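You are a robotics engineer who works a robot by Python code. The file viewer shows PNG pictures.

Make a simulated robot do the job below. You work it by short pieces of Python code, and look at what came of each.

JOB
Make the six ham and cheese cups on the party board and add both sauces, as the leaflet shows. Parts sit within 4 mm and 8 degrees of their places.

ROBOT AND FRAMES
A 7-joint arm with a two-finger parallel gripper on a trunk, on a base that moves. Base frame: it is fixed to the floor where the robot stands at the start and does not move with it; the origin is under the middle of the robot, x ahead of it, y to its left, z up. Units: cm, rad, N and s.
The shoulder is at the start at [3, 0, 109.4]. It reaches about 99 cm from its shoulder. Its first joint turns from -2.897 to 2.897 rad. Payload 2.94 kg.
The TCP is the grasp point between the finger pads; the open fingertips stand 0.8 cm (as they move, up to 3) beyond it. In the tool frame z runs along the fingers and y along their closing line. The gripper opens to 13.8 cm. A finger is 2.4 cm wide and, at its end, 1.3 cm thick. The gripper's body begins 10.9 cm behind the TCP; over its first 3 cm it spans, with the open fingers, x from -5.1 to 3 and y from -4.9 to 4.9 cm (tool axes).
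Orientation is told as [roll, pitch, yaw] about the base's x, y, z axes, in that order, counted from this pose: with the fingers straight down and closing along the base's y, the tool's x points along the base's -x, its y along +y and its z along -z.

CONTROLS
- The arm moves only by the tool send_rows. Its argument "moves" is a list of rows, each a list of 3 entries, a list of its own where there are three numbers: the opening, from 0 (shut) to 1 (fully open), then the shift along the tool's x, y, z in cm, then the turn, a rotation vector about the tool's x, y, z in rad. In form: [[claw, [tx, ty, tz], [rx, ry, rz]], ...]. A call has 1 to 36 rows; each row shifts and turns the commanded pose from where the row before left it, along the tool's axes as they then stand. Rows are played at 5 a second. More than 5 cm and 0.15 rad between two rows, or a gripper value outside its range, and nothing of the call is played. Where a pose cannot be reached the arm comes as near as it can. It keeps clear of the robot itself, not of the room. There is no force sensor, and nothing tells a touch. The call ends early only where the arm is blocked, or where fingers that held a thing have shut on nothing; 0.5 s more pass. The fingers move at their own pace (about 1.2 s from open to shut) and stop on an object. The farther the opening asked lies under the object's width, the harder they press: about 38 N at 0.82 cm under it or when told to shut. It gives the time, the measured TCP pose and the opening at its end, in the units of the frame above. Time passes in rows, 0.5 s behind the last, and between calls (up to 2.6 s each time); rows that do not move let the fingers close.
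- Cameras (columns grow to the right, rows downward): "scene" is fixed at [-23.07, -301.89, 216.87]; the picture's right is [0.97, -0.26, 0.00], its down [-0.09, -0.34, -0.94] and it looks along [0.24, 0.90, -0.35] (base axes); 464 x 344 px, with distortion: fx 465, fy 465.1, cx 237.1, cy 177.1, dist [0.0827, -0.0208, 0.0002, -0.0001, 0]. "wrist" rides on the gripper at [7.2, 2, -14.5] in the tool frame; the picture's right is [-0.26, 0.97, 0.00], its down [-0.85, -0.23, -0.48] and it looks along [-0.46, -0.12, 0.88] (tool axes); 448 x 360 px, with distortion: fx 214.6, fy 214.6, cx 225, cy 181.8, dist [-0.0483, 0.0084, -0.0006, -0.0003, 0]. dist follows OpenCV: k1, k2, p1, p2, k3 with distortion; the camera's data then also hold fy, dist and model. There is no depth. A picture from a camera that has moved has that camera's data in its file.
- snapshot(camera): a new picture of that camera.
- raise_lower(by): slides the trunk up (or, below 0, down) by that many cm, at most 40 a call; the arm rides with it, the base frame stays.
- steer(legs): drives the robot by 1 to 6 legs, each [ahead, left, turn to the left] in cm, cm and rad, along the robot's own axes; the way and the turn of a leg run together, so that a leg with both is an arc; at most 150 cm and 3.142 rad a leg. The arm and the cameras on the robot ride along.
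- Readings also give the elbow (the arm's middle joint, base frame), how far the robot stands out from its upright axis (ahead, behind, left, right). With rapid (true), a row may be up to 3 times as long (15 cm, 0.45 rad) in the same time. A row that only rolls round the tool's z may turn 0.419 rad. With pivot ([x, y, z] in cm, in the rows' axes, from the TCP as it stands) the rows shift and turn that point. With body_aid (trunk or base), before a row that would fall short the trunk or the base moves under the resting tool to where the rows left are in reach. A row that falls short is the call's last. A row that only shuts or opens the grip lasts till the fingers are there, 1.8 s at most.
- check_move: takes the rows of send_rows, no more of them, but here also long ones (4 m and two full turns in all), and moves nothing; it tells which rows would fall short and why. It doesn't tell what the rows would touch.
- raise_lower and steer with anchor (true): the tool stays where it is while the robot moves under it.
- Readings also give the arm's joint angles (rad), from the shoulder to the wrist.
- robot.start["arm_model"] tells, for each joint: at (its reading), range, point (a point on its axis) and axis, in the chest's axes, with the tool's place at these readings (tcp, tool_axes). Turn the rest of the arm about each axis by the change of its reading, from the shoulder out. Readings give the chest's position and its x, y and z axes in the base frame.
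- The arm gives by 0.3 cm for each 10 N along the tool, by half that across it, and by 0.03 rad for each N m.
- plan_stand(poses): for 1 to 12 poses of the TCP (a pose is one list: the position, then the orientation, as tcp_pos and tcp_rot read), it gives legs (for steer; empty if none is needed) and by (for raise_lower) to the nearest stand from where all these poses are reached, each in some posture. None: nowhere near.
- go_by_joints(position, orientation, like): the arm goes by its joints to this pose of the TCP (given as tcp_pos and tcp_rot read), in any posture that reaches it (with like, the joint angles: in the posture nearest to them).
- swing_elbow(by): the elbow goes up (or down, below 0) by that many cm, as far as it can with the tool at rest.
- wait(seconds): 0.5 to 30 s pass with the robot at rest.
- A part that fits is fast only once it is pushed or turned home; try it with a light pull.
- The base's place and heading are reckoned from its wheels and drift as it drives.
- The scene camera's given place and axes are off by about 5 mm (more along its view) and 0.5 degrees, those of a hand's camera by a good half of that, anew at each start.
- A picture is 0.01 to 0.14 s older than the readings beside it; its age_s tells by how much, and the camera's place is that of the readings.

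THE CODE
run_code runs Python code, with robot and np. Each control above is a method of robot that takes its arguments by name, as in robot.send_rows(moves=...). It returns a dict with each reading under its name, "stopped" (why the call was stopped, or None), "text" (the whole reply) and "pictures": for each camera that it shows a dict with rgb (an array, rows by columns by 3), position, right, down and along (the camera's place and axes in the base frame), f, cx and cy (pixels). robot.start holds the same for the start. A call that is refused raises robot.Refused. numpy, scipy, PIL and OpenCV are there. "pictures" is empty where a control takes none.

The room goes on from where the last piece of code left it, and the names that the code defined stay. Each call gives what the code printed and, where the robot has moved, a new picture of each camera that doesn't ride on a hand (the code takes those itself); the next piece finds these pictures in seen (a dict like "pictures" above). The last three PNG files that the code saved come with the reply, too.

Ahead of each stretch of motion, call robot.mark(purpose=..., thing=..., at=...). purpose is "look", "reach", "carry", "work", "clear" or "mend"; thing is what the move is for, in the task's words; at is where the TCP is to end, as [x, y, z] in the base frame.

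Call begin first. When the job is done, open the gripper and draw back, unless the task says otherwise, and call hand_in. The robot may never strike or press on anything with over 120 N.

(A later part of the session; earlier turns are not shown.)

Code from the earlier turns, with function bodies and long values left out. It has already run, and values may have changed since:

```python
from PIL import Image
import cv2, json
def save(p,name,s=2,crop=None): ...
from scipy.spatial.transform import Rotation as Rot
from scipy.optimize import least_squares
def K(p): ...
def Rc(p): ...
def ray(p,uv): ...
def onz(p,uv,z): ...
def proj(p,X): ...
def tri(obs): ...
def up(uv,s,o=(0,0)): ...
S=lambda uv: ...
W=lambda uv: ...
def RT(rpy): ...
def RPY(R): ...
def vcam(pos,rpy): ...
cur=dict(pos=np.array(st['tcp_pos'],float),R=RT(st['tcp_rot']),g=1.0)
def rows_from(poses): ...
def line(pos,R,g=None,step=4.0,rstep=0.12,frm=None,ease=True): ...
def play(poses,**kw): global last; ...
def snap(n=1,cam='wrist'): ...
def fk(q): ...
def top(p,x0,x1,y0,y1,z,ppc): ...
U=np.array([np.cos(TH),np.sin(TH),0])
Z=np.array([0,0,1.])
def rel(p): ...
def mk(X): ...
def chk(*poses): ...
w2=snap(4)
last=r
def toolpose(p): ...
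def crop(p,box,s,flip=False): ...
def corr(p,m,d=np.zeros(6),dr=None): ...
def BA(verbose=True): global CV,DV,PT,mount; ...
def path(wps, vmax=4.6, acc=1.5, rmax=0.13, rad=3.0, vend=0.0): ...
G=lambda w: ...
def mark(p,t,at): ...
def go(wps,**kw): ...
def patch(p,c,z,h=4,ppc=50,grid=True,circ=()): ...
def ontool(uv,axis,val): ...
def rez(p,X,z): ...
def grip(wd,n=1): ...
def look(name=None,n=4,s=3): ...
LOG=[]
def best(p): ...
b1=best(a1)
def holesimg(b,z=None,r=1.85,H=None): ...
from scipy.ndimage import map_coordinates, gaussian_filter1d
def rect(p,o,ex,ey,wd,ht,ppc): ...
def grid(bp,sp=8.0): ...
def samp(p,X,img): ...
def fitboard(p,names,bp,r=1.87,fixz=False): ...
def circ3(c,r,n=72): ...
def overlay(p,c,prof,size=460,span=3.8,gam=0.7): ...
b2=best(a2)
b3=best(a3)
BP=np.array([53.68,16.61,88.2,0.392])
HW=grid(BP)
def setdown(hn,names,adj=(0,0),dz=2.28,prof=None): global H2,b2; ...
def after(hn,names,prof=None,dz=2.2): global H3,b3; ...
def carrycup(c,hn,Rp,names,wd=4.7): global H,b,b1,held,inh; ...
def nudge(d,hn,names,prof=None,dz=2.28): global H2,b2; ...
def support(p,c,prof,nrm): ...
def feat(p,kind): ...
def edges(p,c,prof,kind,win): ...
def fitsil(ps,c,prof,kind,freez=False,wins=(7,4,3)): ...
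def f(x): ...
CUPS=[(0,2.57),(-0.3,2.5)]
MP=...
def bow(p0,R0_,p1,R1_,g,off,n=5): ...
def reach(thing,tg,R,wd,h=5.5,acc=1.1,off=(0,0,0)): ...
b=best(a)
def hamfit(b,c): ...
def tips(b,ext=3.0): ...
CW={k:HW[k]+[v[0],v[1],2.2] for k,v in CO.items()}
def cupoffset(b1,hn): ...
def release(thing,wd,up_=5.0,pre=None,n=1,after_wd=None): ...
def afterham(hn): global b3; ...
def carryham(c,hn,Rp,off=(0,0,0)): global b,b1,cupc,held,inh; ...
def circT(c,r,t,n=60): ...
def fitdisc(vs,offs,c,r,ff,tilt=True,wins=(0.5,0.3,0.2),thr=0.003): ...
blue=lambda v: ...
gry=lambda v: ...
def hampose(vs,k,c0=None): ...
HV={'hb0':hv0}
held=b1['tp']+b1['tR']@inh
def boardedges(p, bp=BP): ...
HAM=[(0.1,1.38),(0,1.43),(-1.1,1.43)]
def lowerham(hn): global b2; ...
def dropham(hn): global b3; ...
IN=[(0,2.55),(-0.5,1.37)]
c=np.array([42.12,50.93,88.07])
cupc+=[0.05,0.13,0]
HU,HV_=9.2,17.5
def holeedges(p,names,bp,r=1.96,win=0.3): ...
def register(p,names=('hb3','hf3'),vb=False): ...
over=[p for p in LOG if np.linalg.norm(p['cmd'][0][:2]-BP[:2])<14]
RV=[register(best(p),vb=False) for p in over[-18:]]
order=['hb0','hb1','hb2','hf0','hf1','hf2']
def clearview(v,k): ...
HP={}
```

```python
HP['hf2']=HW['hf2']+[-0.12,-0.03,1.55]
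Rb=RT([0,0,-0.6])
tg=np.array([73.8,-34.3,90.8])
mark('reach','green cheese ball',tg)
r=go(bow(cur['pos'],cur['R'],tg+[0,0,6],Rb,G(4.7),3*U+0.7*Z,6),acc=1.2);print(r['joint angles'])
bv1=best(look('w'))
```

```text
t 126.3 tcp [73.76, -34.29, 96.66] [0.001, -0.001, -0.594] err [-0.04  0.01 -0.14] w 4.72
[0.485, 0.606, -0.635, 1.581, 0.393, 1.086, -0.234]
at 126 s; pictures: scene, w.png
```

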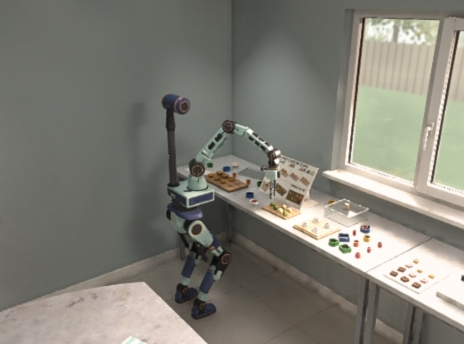

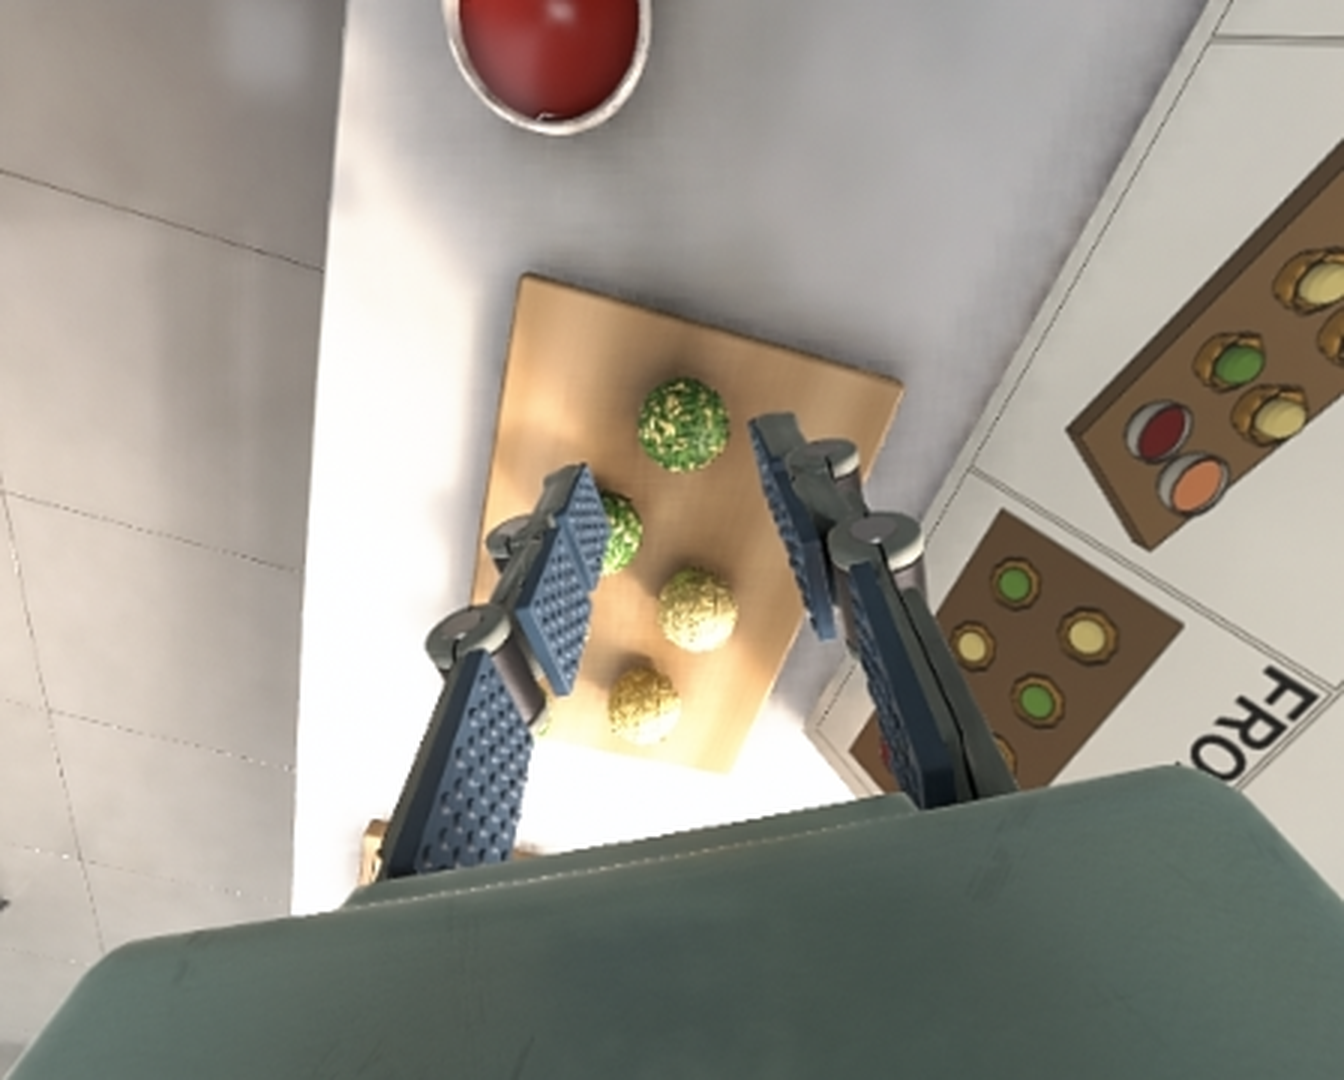

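```python
BO={'g0':{'w0':(502,724),'w1':(179,75),'b':(684,424)},'g1':{'w0':(451,737),'w1':(66,89),'w2':(142,863),'b':(599,532)},
'y0':{'w0':(410,755),'w2':(102,874)},'g2':{'w0':(372,774),'w2':(61,890)},
'y1':{'w0':(471,774),'w1':(136,184),'w2':(173,897),'b':(697,609)},'y2':{'w0':(429,793),'w1':(54,214),'w2':(132,913),'b':(644,704)},
'cb':{'w0':(585,738),'w1':(353,146),'b':(904,386)},'cb2':{'w0':(477,651),'b':(522,275)}}
VV=dict(CV,b=bv1);BL={}
for k,v in BO.items():
    X,e_=tri([(VV[a],W(u)) for a,u in v.items()]);BL[k]=X;print(k,X,e_)
def sph(p,c,r,n=48):
    d=np.array(c)-p['position'];L=np.linalg.norm(d);d/=L;e1=np.cross(d,[0,1,0]);e1/=np.linalg.norm(e1);e2=np.cross(d,e1);an=np.linspace(0,2*np.pi,n,endpoint=False)
    return proj(p,c+(np.cos(an)[:,None]*e1+np.sin(an)[:,None]*e2)*r/np.sqrt(1-(r/L)**2))
def ovball(p,c,r=1.7,size=460,span=2.8,gam=0.8,extra=None):
    q=sph(p,c,span);m=(q.max(0)+q.min(0))/2;hw=(q.max(0)-q.min(0)).max()/2;s_=size/(2*hw)
    xs,ys=np.meshgrid(np.arange(size),np.arange(size))
    im=cv2.remap(p['rgb'],(xs/s_+m[0]-hw).astype(np.float32),(ys/s_+m[1]-hw).astype(np.float32),cv2.INTER_CUBIC);im=(255*(im/255)**gam).astype(np.uint8)
    for u in (sph(p,c,r)-m+hw)*s_: cv2.circle(im,(int(round(u[0])),int(round(u[1]))),1,(255,0,255),-1)
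    if extra is not None:
        for u in (proj(p,extra)-m+hw)*s_: cv2.circle(im,(int(round(u[0])),int(round(u[1]))),1,(0,255,255),-1)
    return im
Image.fromarray(np.vstack([np.hstack([ovball(v,BL[k]) for k in ['g0','g1','y1']]) for v in (bv1,CV['w1'])])).save('c.png')
Image.fromarray(crop(w2,(5,270,80,315),16)[::-1,::-1]).save('d.png')
```

```text
g0 [ 73.98 -34.32  88.22] [array([ 0.1, -0.1]), array([0.9, 0.6]), array([-1.3,  0.4])]
g1 [ 74.23 -39.86  88.35] [array([0. , 0.1]), array([0.8, 0.9]), array([ 0.4, -0.2]), array([-1.5, -0.1])]
y0 [ 75.48 -45.05  88.25] [array([-0.1, -0.1]), array([0.1, 0.1])]
g2 [ 76.52 -49.69  88.79] [array([-0., -0.]), array([0. , 0.1])]
y1 [ 79.72 -40.22  88.17] [array([0.2, 0.1]), array([-0.1, -0.2]), array([0.6, 0.3]), array([-1.8,  0.1])]
y2 [ 81.42 -45.87  88.11] [array([0.1, 0.4]), array([0.5, 0.7]), array([ 0.4, -0.4]), array([-1.4, -0.3])]
cb [ 79.82 -28.01  86.33] [array([0.5, 0.5]), array([ 0.1, -0.4]), array([-1.7,  0.1])]
cb2 [ 66.39 -34.18  86.35] [array([-0.2,  0. ]), array([ 0.4, -0.2])]
at 126 s; pictures: c.png, d.png
```

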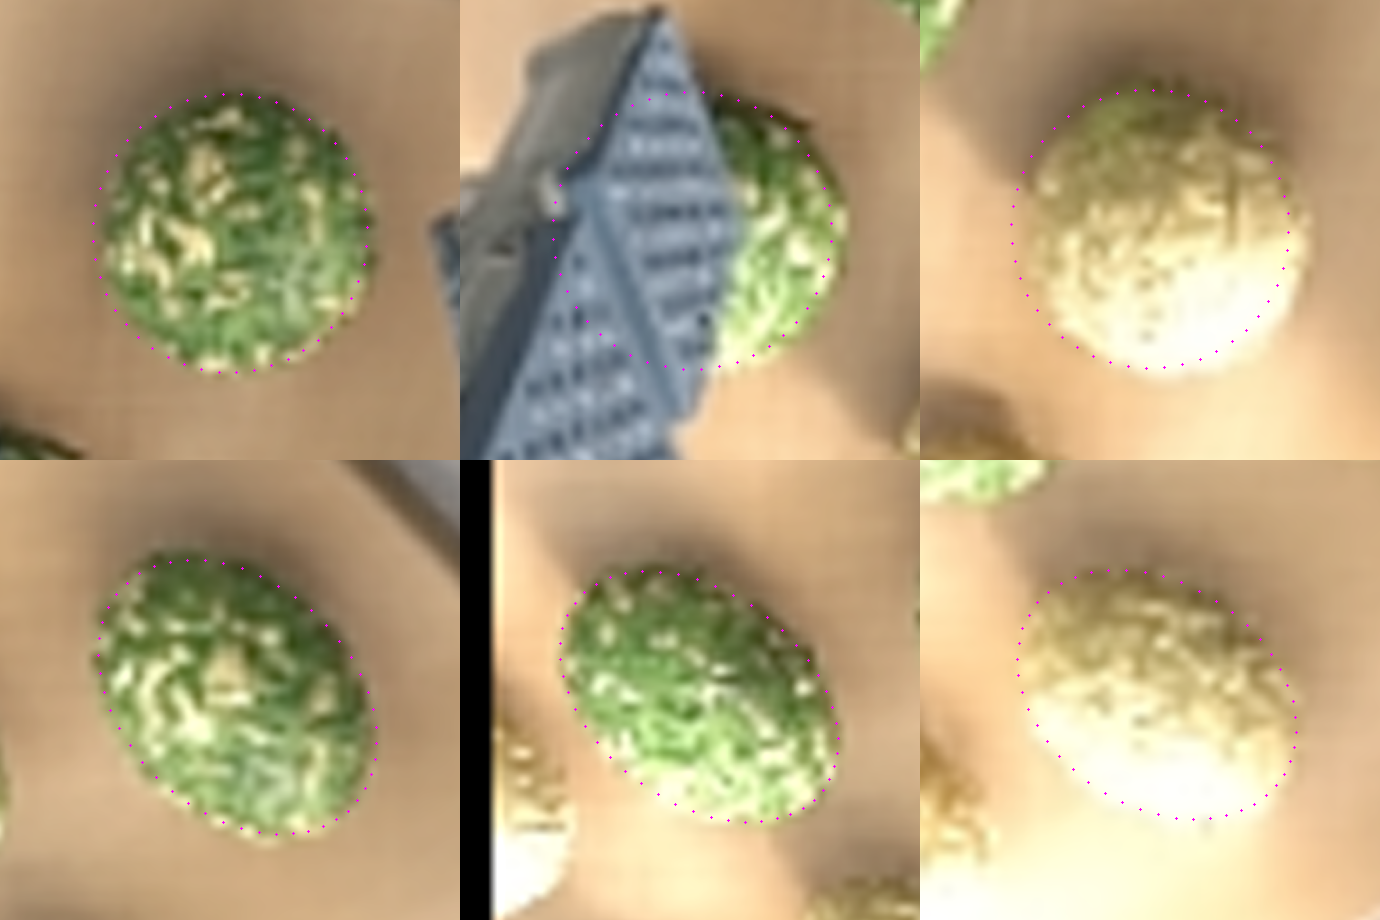

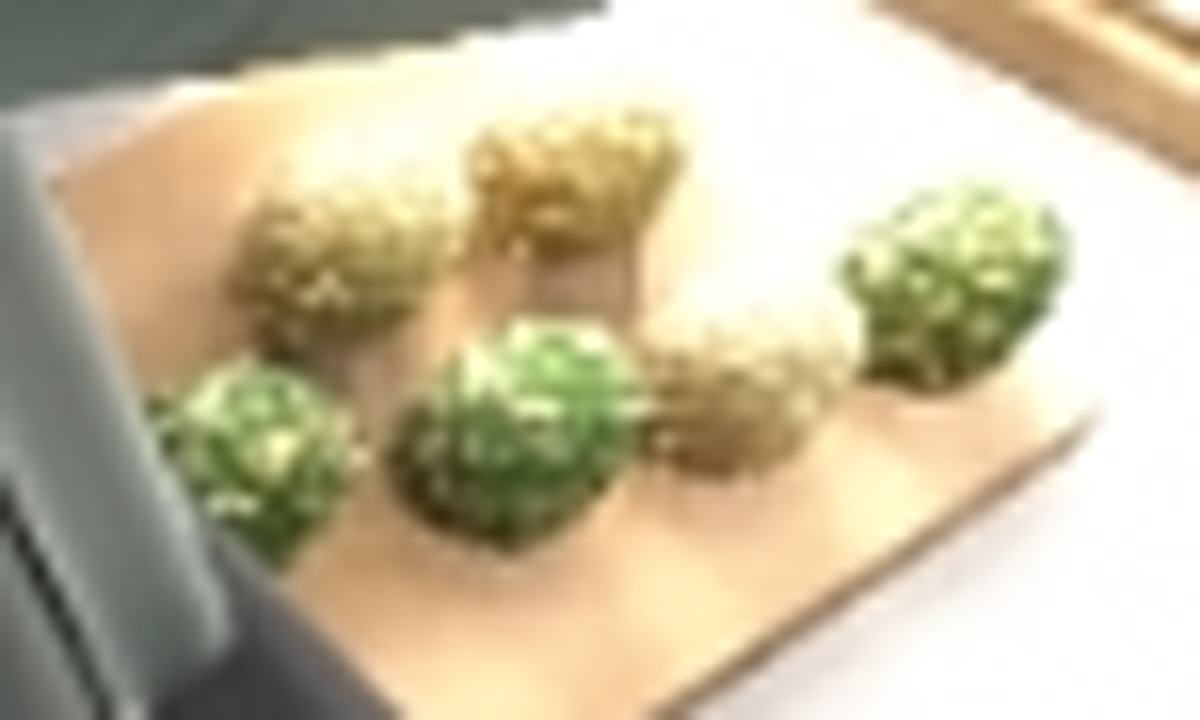

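```python
c=onz(bv1,W((684,424.5)),88.25);print(c)
go([(c+[0,0,2.55],Rb,G(4.7))],acc=0.9)
b=best(look('w'));bv2=b
Image.fromarray(np.hstack([ovball(v,c,size=650) for v in (bv1,b)])).save('c.png')
```

```text
[ 74.06 -34.2   88.25]
t 127.7 tcp [74.0, -34.3, 90.61] [-0.002, 0.003, -0.604] err [-0.06 -0.1  -0.19] w 4.72
at 128 s; pictures: scene, w.png, c.png
```

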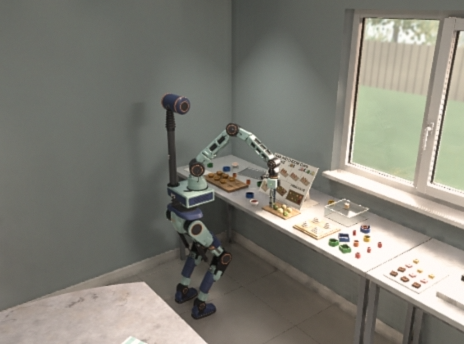

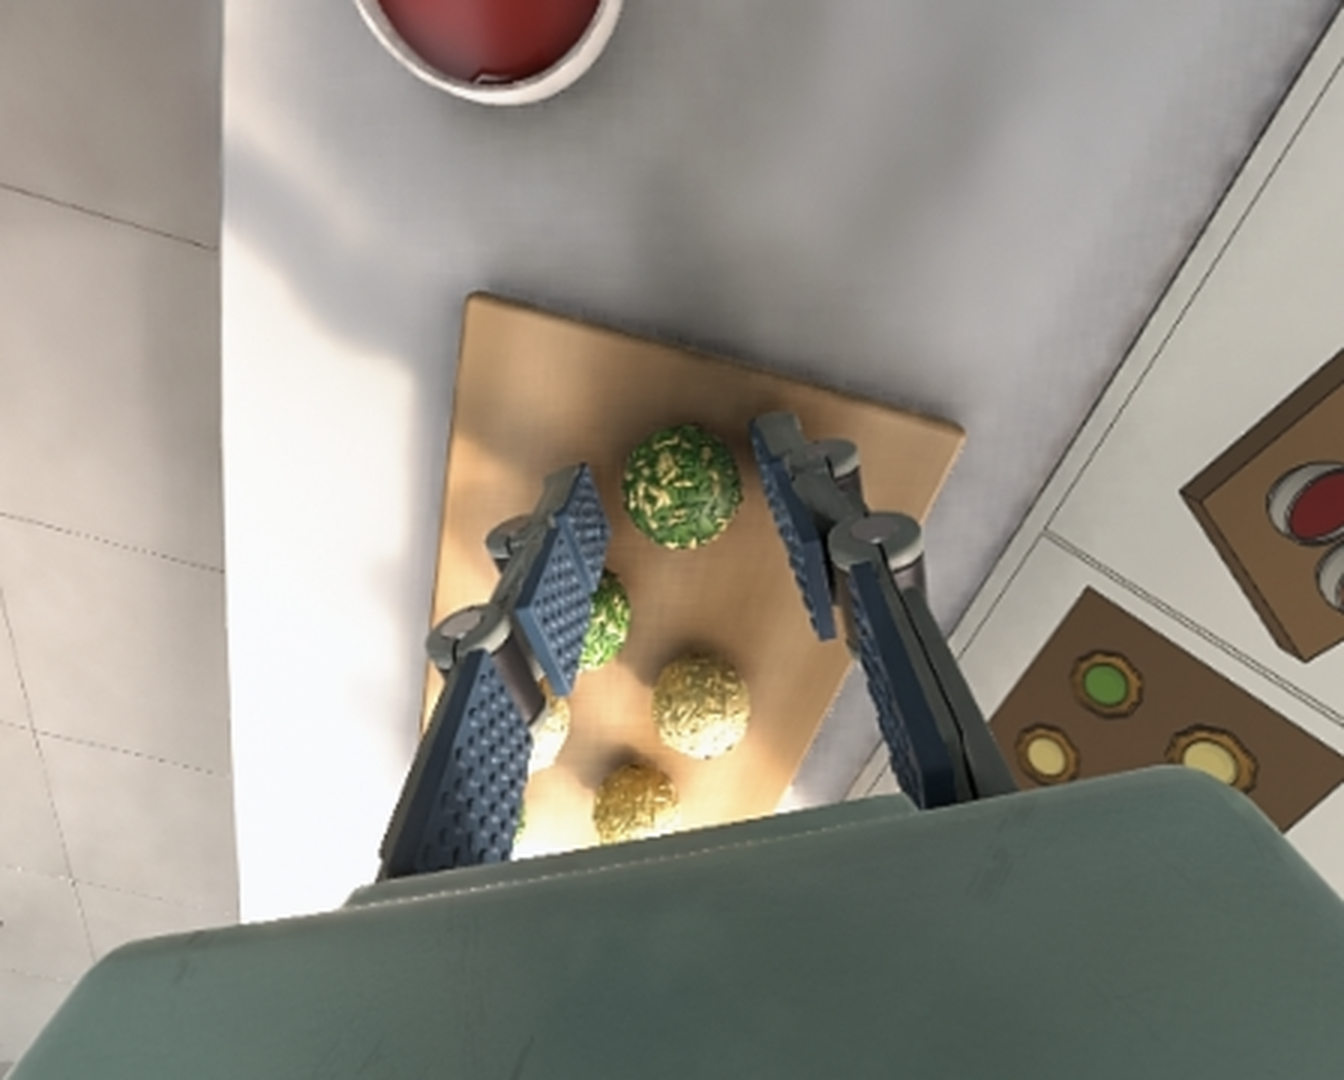

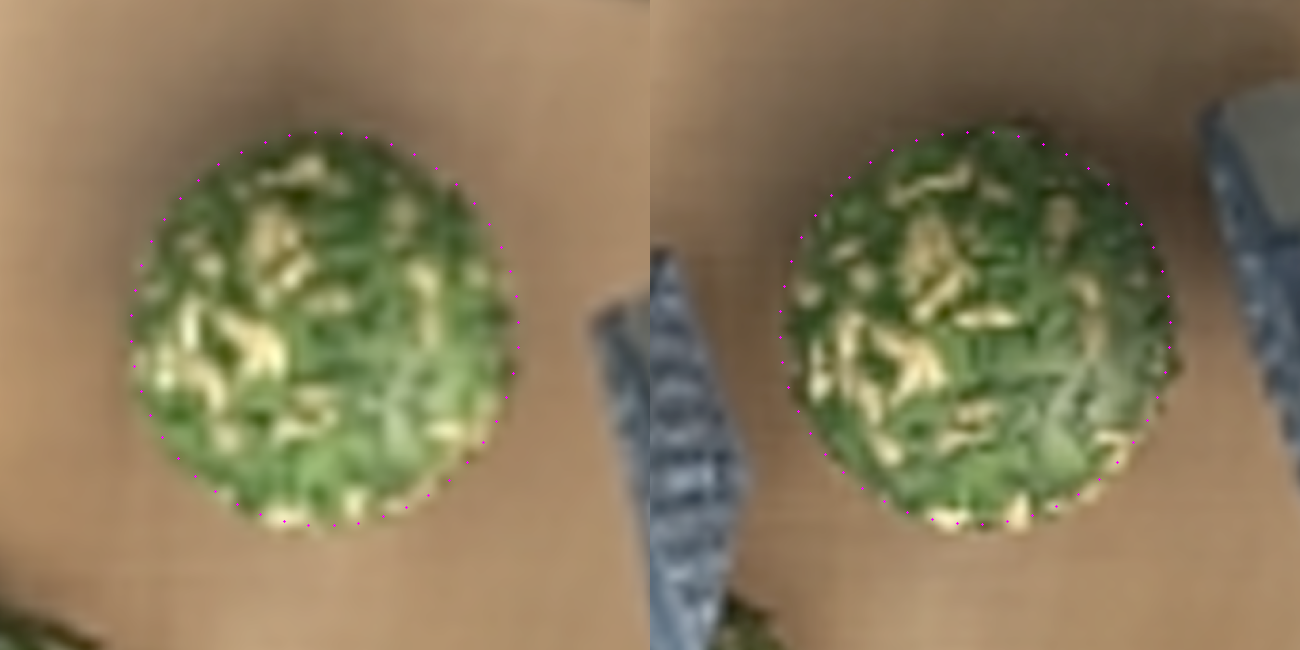

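```python
def carryball(c,hn,thing,Rp=None,off=3*U):
    global held,b1,b,inh
    Rp=RT([0,0,0.3]) if Rp is None else Rp
    grip(3.05);b=best(look());inh=b['tR'].T@(c-b['tp']);print('inh',inh);inh[1]=0
    assert last['gripper_width']>3.12
    aim=(HP[hn]+HW[hn])/2;aim[2]=89.75
    hov=aim+[0,0,1.65+2.2]-Rp@inh;g=cur['g'];p=cur['pos']
    mark('carry',thing,hov-[0,0,2.1])
    p1=p+[0,0,7.0];p2=hov+[0,0,2.6]
    go([(p1,cur['R'],g)]+bow(p1,cur['R'],p2,Rp,g,np.array(off)+1.0*Z,7)+[(hov,Rp,g)],rad=2.5,acc=1.2)
    b1=register(best(look('w')),vb=True)
    held=b1['tp']+b1['tR']@inh;print('held-aim',held-aim)
    Image.fromarray(np.hstack([ovball(b,b['tp']+b['tR']@inh,size=650,span=3.3),ovball(b1,held,size=650,span=3.3,extra=circ3(HP[hn],1.38,48))])).save('c.png')
c=c+[0.02,0.04,0]
carryball(c,'hf0','green cheese ball')
```

```text
t 128.3 tcp [74.06, -34.4, 90.58] [-0.002, 0.003, -0.604] err [-0.   -0.2  -0.22] w 3.16
inh [0.02 0.11 2.42]
t 133.1 tcp [45.37, 26.23, 95.84] [-0.003, 0.002, 0.301] err [-0.05  0.06 -0.18] w 3.16
reg dtcp [ 0.05  0.05 -0.02] [ 0.23 -1.12  1.34] 65 39
held-aim [-0.03  0.08  3.72]
at 133 s; pictures: scene, w.png, c.png
```

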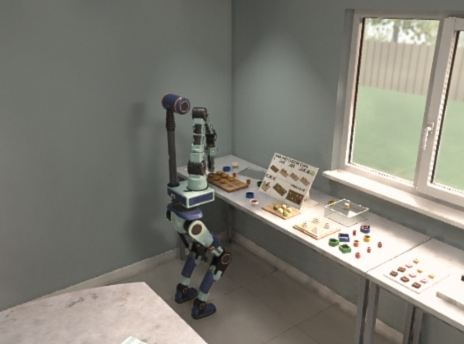

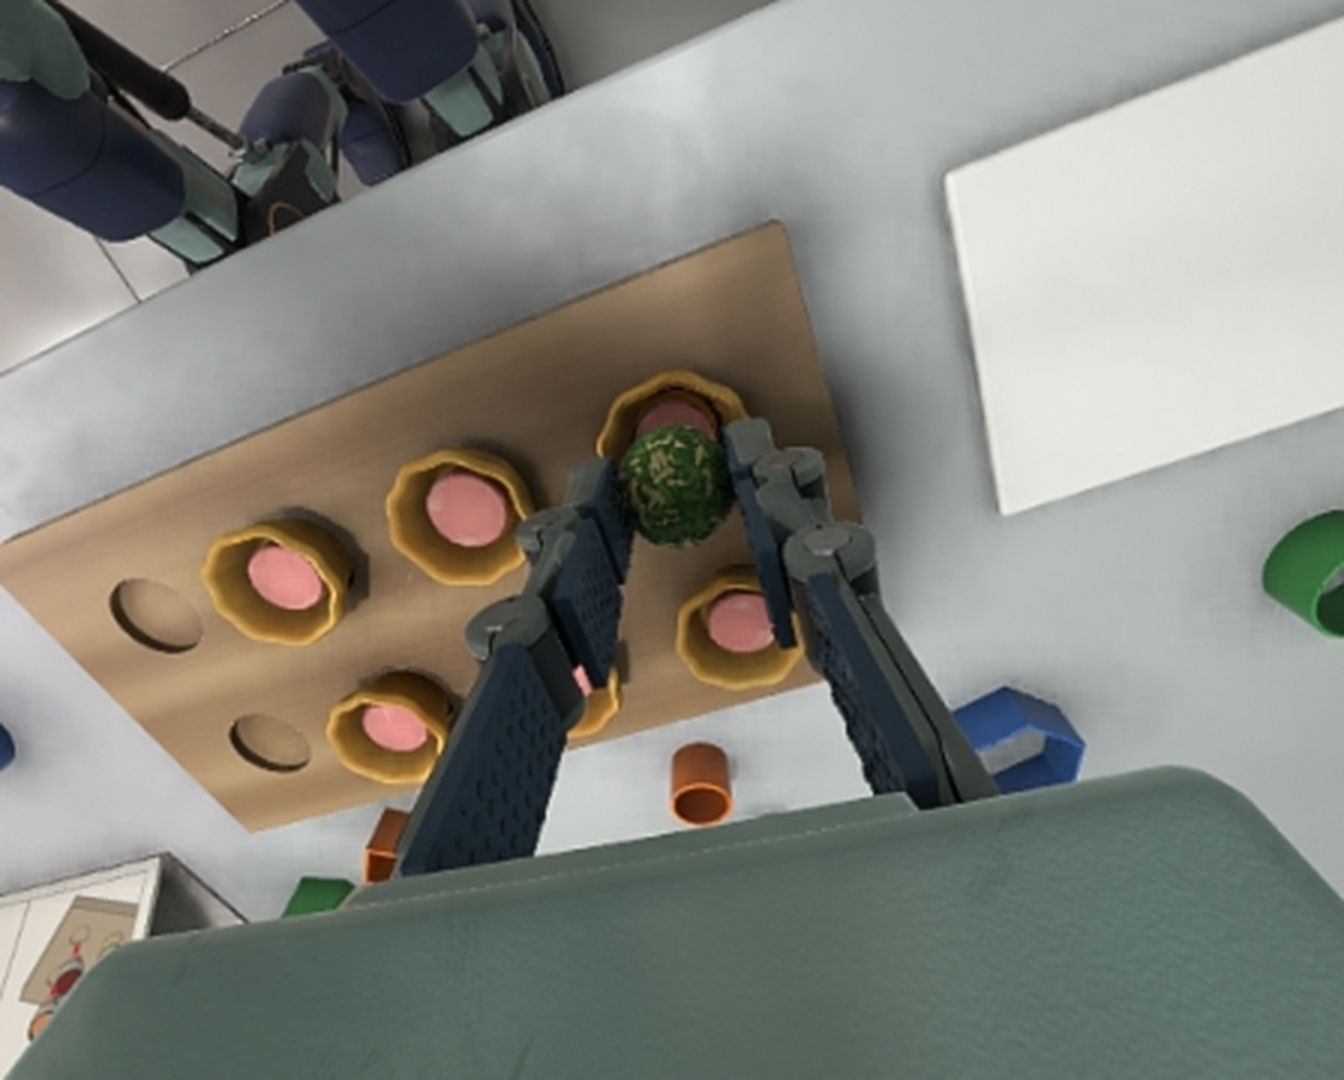

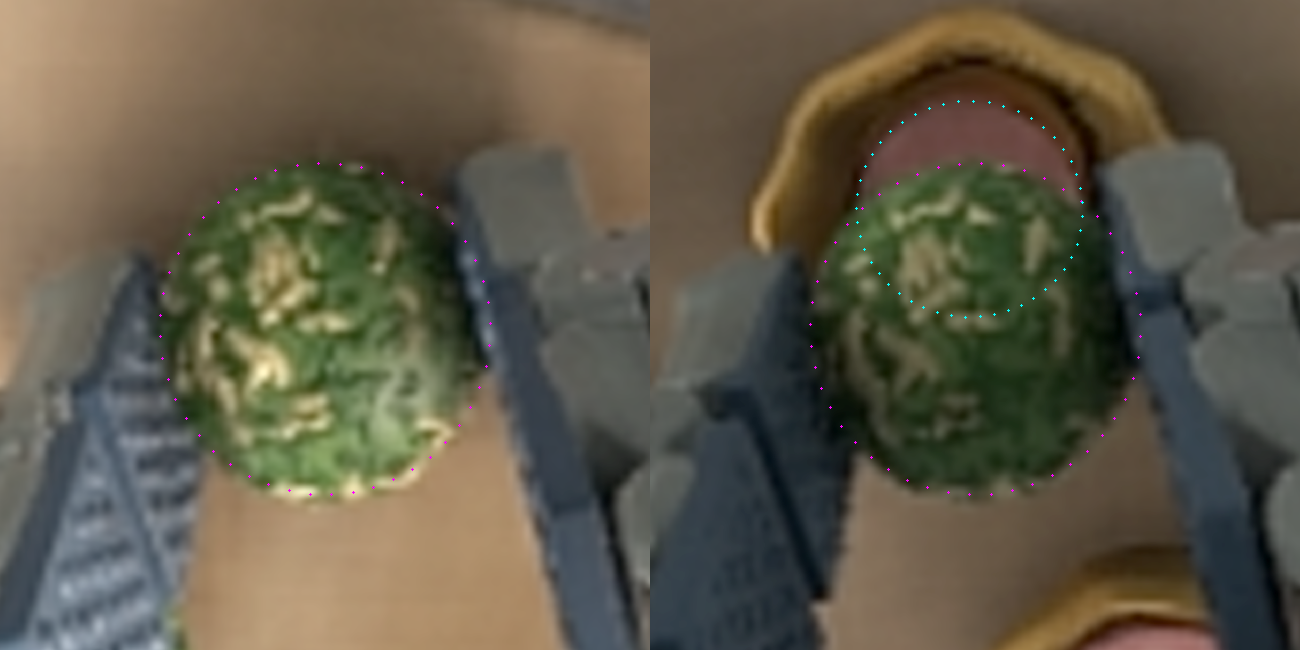

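```python
def setball(hn,thing,adj=(0,0)):
    global b2,b3,rest
    aim=(HP[hn]+HW[hn])/2;aim[2]=89.75
    # the arm's small tracking offset at the hover largely dies away on the way down
    e0=(np.array(last['tcp_pos'])-cur['pos'])
    d=aim-held+0.5*e0;d[:2]+=np.array(adj)+[0,0.03];d[2]=93.85-cur['pos'][2];print('d',d)
    p0=cur['pos'].copy();go([(p0+d*[1,1,0.55],cur['R'],cur['g']),(p0+d,cur['R'],cur['g'])],acc=0.5)
    b2=register(best(look()),vb=True);hd=b2['tp']+b2['tR']@inh;e_=hd-aim;print('held-aim',e_)
    assert np.linalg.norm(e_[:2])<0.4
    pre=np.r_[-0.7*e_[:2],0] if np.linalg.norm(e_[:2])>0.15 else None
    release(thing,4.4,4.5,pre=pre,n=2,after_wd=4.7)
    b3=register(best(look('w')),vb=True);rest=aim+[0,0,1.5]
    Image.fromarray(np.hstack([ovball(b2,hd,size=650,span=3.3),ovball(b3,rest,size=650,span=3.3,extra=circ3(CW[hn],2.55,48))])).save('d.png')
setball('hf0','green cheese ball')
x,n,m=fitdisc([RV[-1],b1,b2,b3],[0*U]*4,HP['hf2'],1.37,blue,thr=0.008);print('hf2 ham',x[:3]-HW['hf2'],x[3],np.degrees(x[4:]));HP['hf2']=x[:3]
```

```text
d [ 0.01 -0.02 -2.17]
t 134.2 tcp [45.29, 26.14, 93.82] [-0.001, 0.0, 0.301] err [-0.14 -0.02 -0.03] w 3.16
reg dtcp [-0.01 -0.01  0.02] [ 0.93 -1.77  0.99] 62 41
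held-aim [-0.11 -0.04  1.69]
t 136.0 tcp [45.55, 26.01, 98.19] [-0.003, 0.0, 0.3] err [ 0.12 -0.15 -0.16] w 4.74
reg dtcp [ 0.05  0.05 -0.06] [ 0.75 -1.05 -0.64] 69 43
hf2 ham [-0.1  -0.01  1.52] 1.3851805254805296 [0.44 0.5 ]
at 136 s; pictures: scene, w.png, d.png
```

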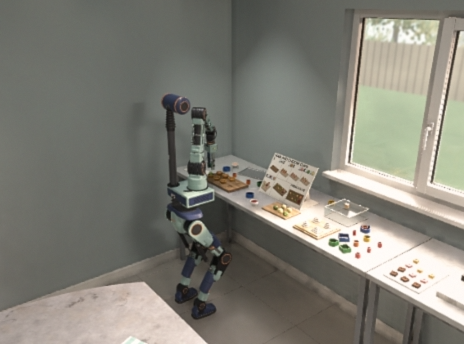

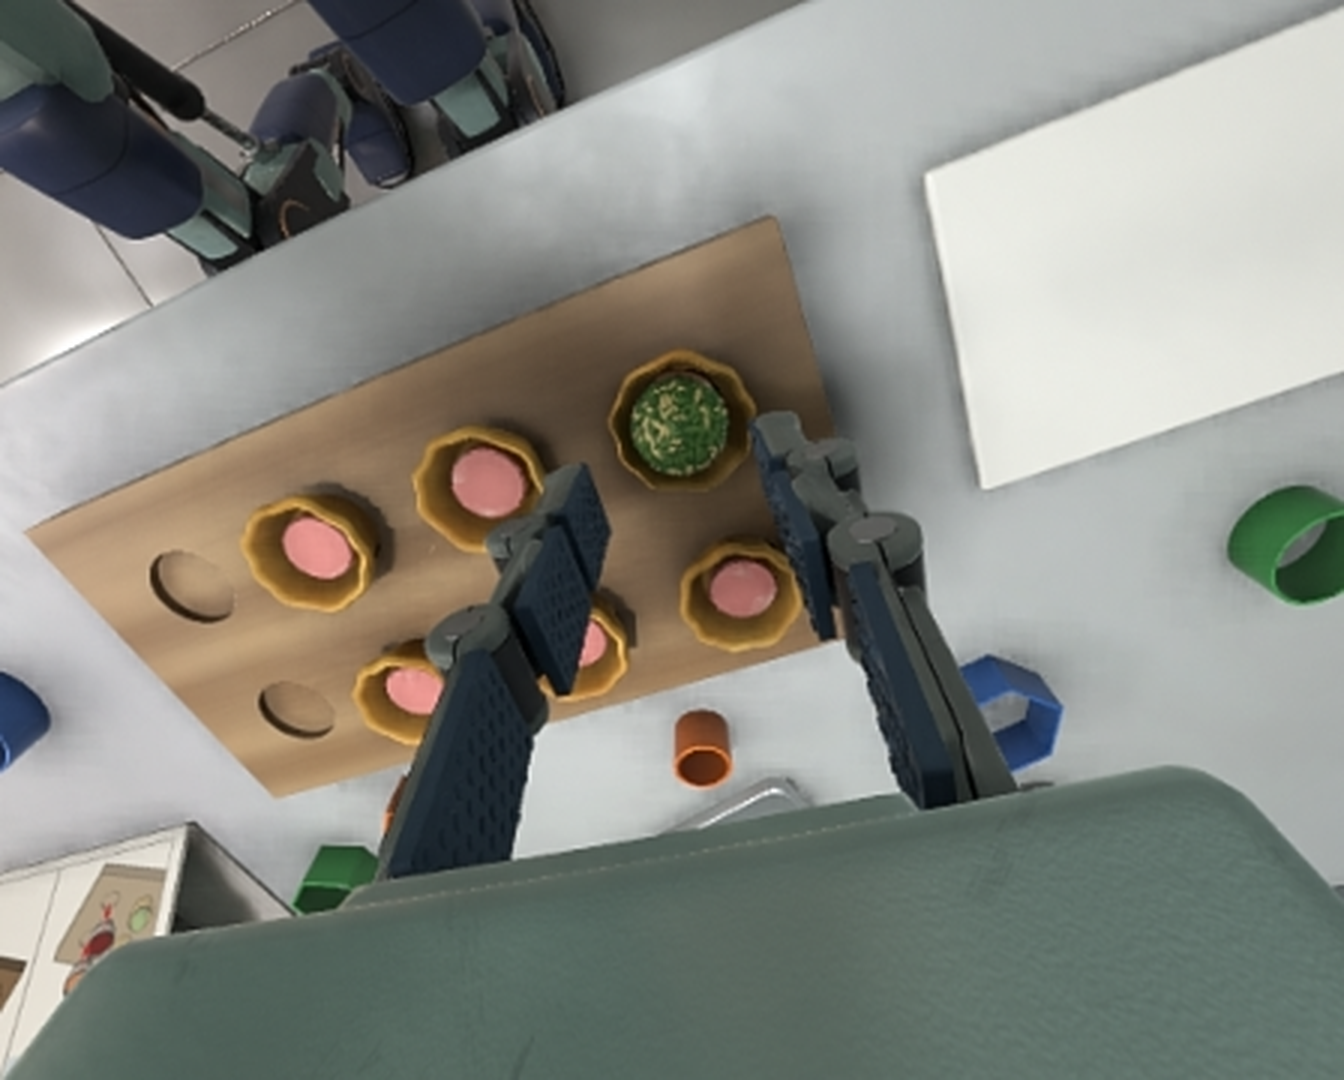

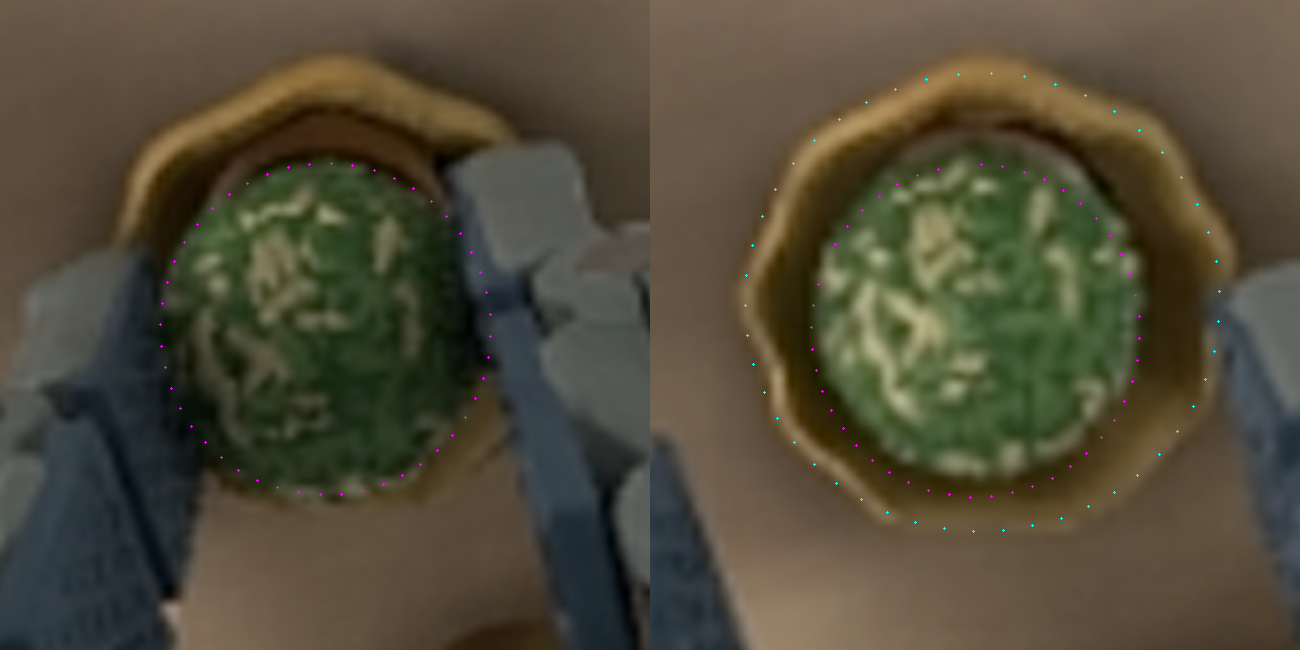

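```python
print(onz(bv1,W((697,609)),88.25),onz(bv2,W((701,706)),88.25),onz(bv1,W((644,704)),88.25),onz(bv2,W((637,807)),88.25),onz(bv1,W((599,532)),88.25))
c=(onz(bv1,W((697,609)),88.25)+onz(bv2,W((701,706)),88.25))/2
BVS={'hf0':[b3]}
def fetchball(c,thing,R=None):
    global bg
    reach(thing,c+[0,0,2.68],Rb if R is None else R,4.7,h=6.0,off=3*U+0.7*Z)
    bg=best(look('g',s=2))
fetchball(c,'yellow cheese ball');bg1=bg
carryball(c,'hb0','yellow cheese ball',off=0*U)
```

```text
[ 79.85 -40.02  88.25] [ 79.98 -40.    88.25] [ 81.53 -45.68  88.25] [ 81.54 -45.53  88.25] [ 74.39 -39.8   88.25]
t 140.7 tcp [79.84, -40.14, 90.64] [-0.005, -0.001, -0.599] err [-0.08 -0.13 -0.29] w 4.74
t 141.5 tcp [79.85, -40.13, 90.66] [-0.005, -0.001, -0.599] err [-0.07 -0.12 -0.27] w 3.2
inh [-0.04  0.06  2.5 ]
t 146.3 tcp [52.86, 29.28, 95.82] [0.0, 0.001, 0.303] err [ 0.15  0.09 -0.28] w 3.2
reg dtcp [ 0.03 -0.02 -0.04] [ 1.45  0.07 -0.57] 85 36
held-aim [0.07 0.06 3.62]
at 146 s; pictures: scene, g.png, w.png, c.png
```

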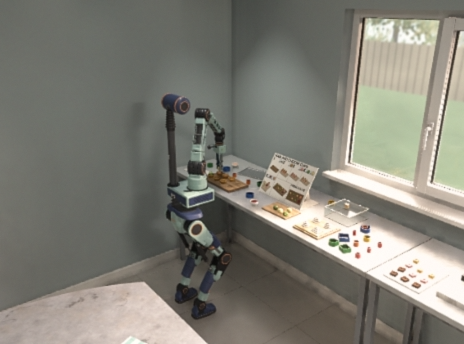

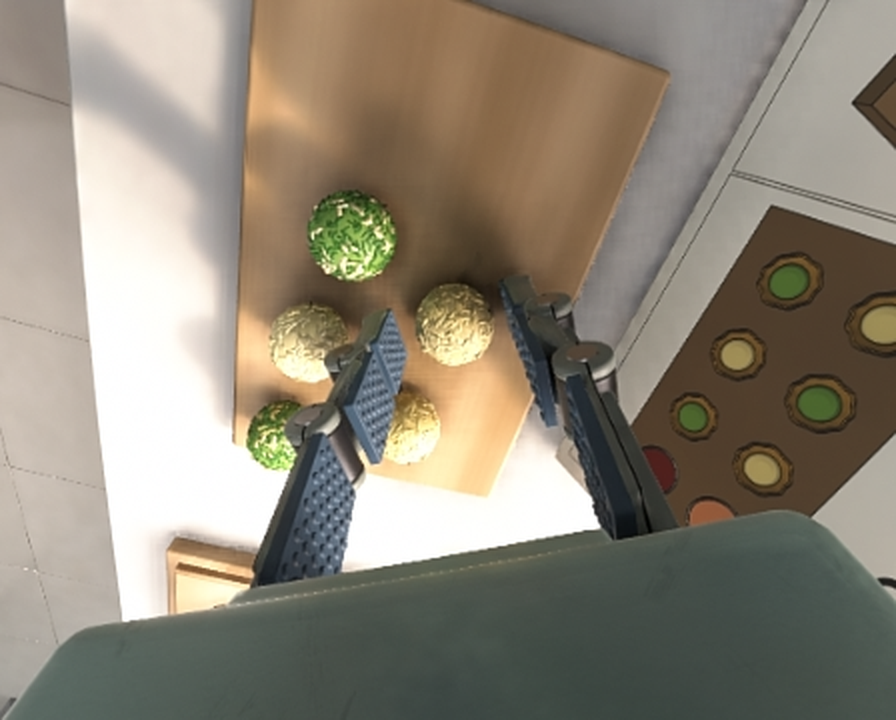

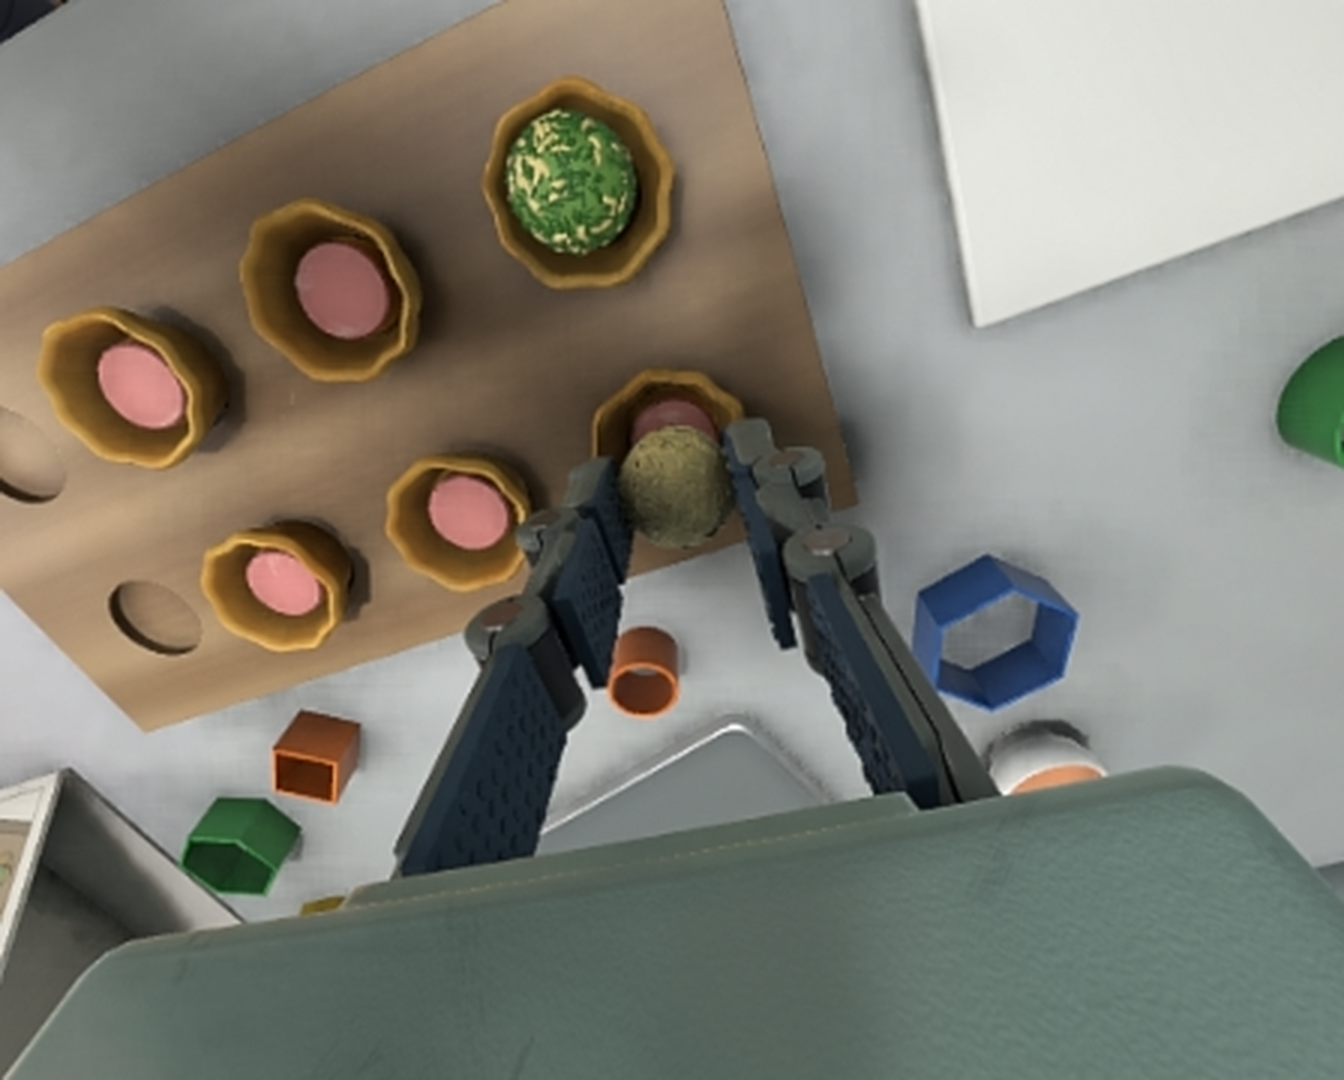

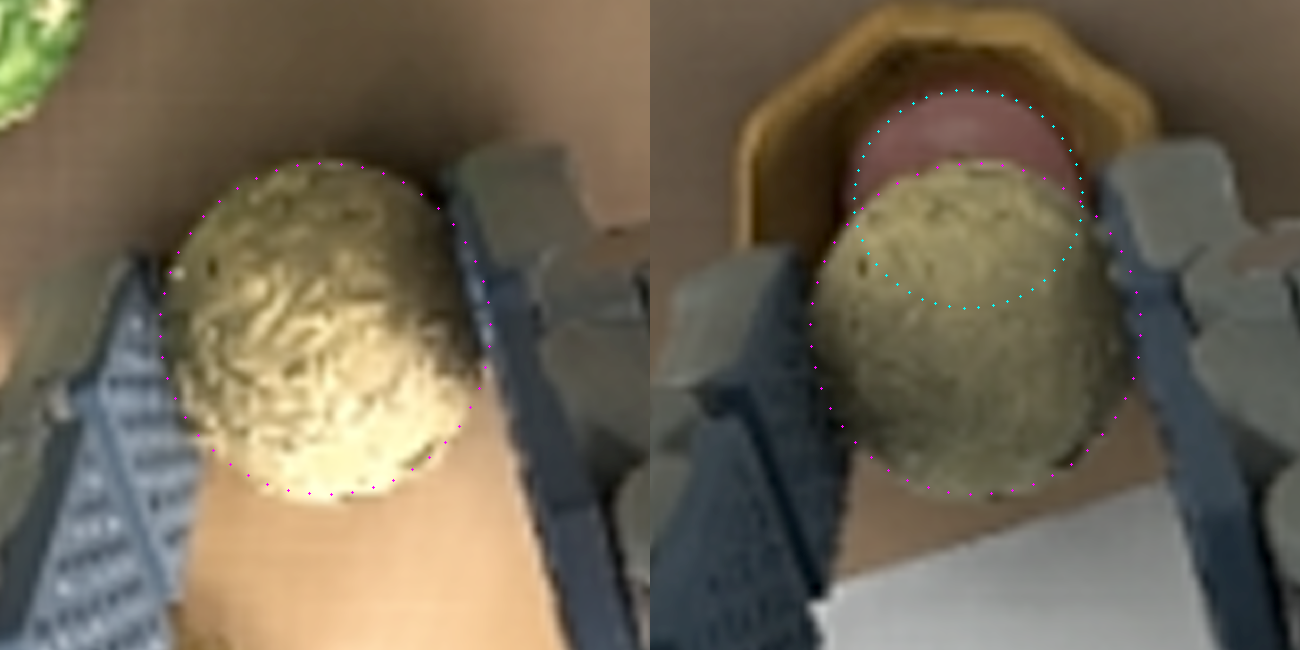

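```python
X,e_=tri([(b3,W((679.5,423))),(b1,W((571,183.5)))]);print('ball hf0',X-HW['hf0'],e_)
W2=lambda uv: up(uv,2)
for k,uv in [('g1',(352,236)),('y0',(308,342)),('g2',(279,435)),('y2',(408,427))]: BL[k]=onz(bg1,W2(uv),88.25);print(k,BL[k])
setball('hb0','yellow cheese ball',adj=(-0.03,-0.05))
c=BL['g1']
fetchball(c,'green cheese ball');bg2=bg
carryball(c,'hb1','green cheese ball',off=0*U)
```

```text
ball hf0 [-0.21  0.01  2.76] [array([-0.3,  0.1]), array([ 0.4, -0.2])]
g1 [ 74.49 -39.75  88.25]
y0 [ 75.6  -44.84  88.25]
g2 [ 77.2  -50.28  88.25]
y2 [ 81.81 -45.63  88.25]
d [-0.03 -0.03 -2.25]
t 147.5 tcp [52.72, 29.12, 93.73] [0.001, 0.0, 0.303] err [ 0.04 -0.03 -0.12] w 3.2
reg dtcp [ 0.02 -0.01  0.09] [1.15 0.53 0.95] 80 32
held-aim [-0.1  -0.07  1.62]
t 149.6 tcp [52.71, 29.14, 98.24] [0.001, 0.0, 0.303] err [ 0.03 -0.01 -0.11] w 4.72
reg dtcp [-0.01 -0.01 -0.01] [ 2.61 -0.22  0.06] 96 43
t 154.3 tcp [74.25, -39.87, 90.79] [-0.003, 0.004, -0.605] err [-0.24 -0.12 -0.14] w 4.72
t 154.8 tcp [74.27, -39.86, 90.79] [-0.003, 0.004, -0.605] err [-0.22 -0.11 -0.14] w 3.24
inh [-0.07  0.09  2.61]
t 159.2 tcp [55.73, 21.86, 96.11] [-0.001, -0.002, 0.299] err [ 0.02  0.02 -0.1 ] w 3.24
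reg dtcp [-0.05 -0.05 -0.05] [0.98 0.91 0.89] 97 48
held-aim [-0.05  0.02  3.79]
at 159 s; pictures: scene, g.png, w.png, c.png
```

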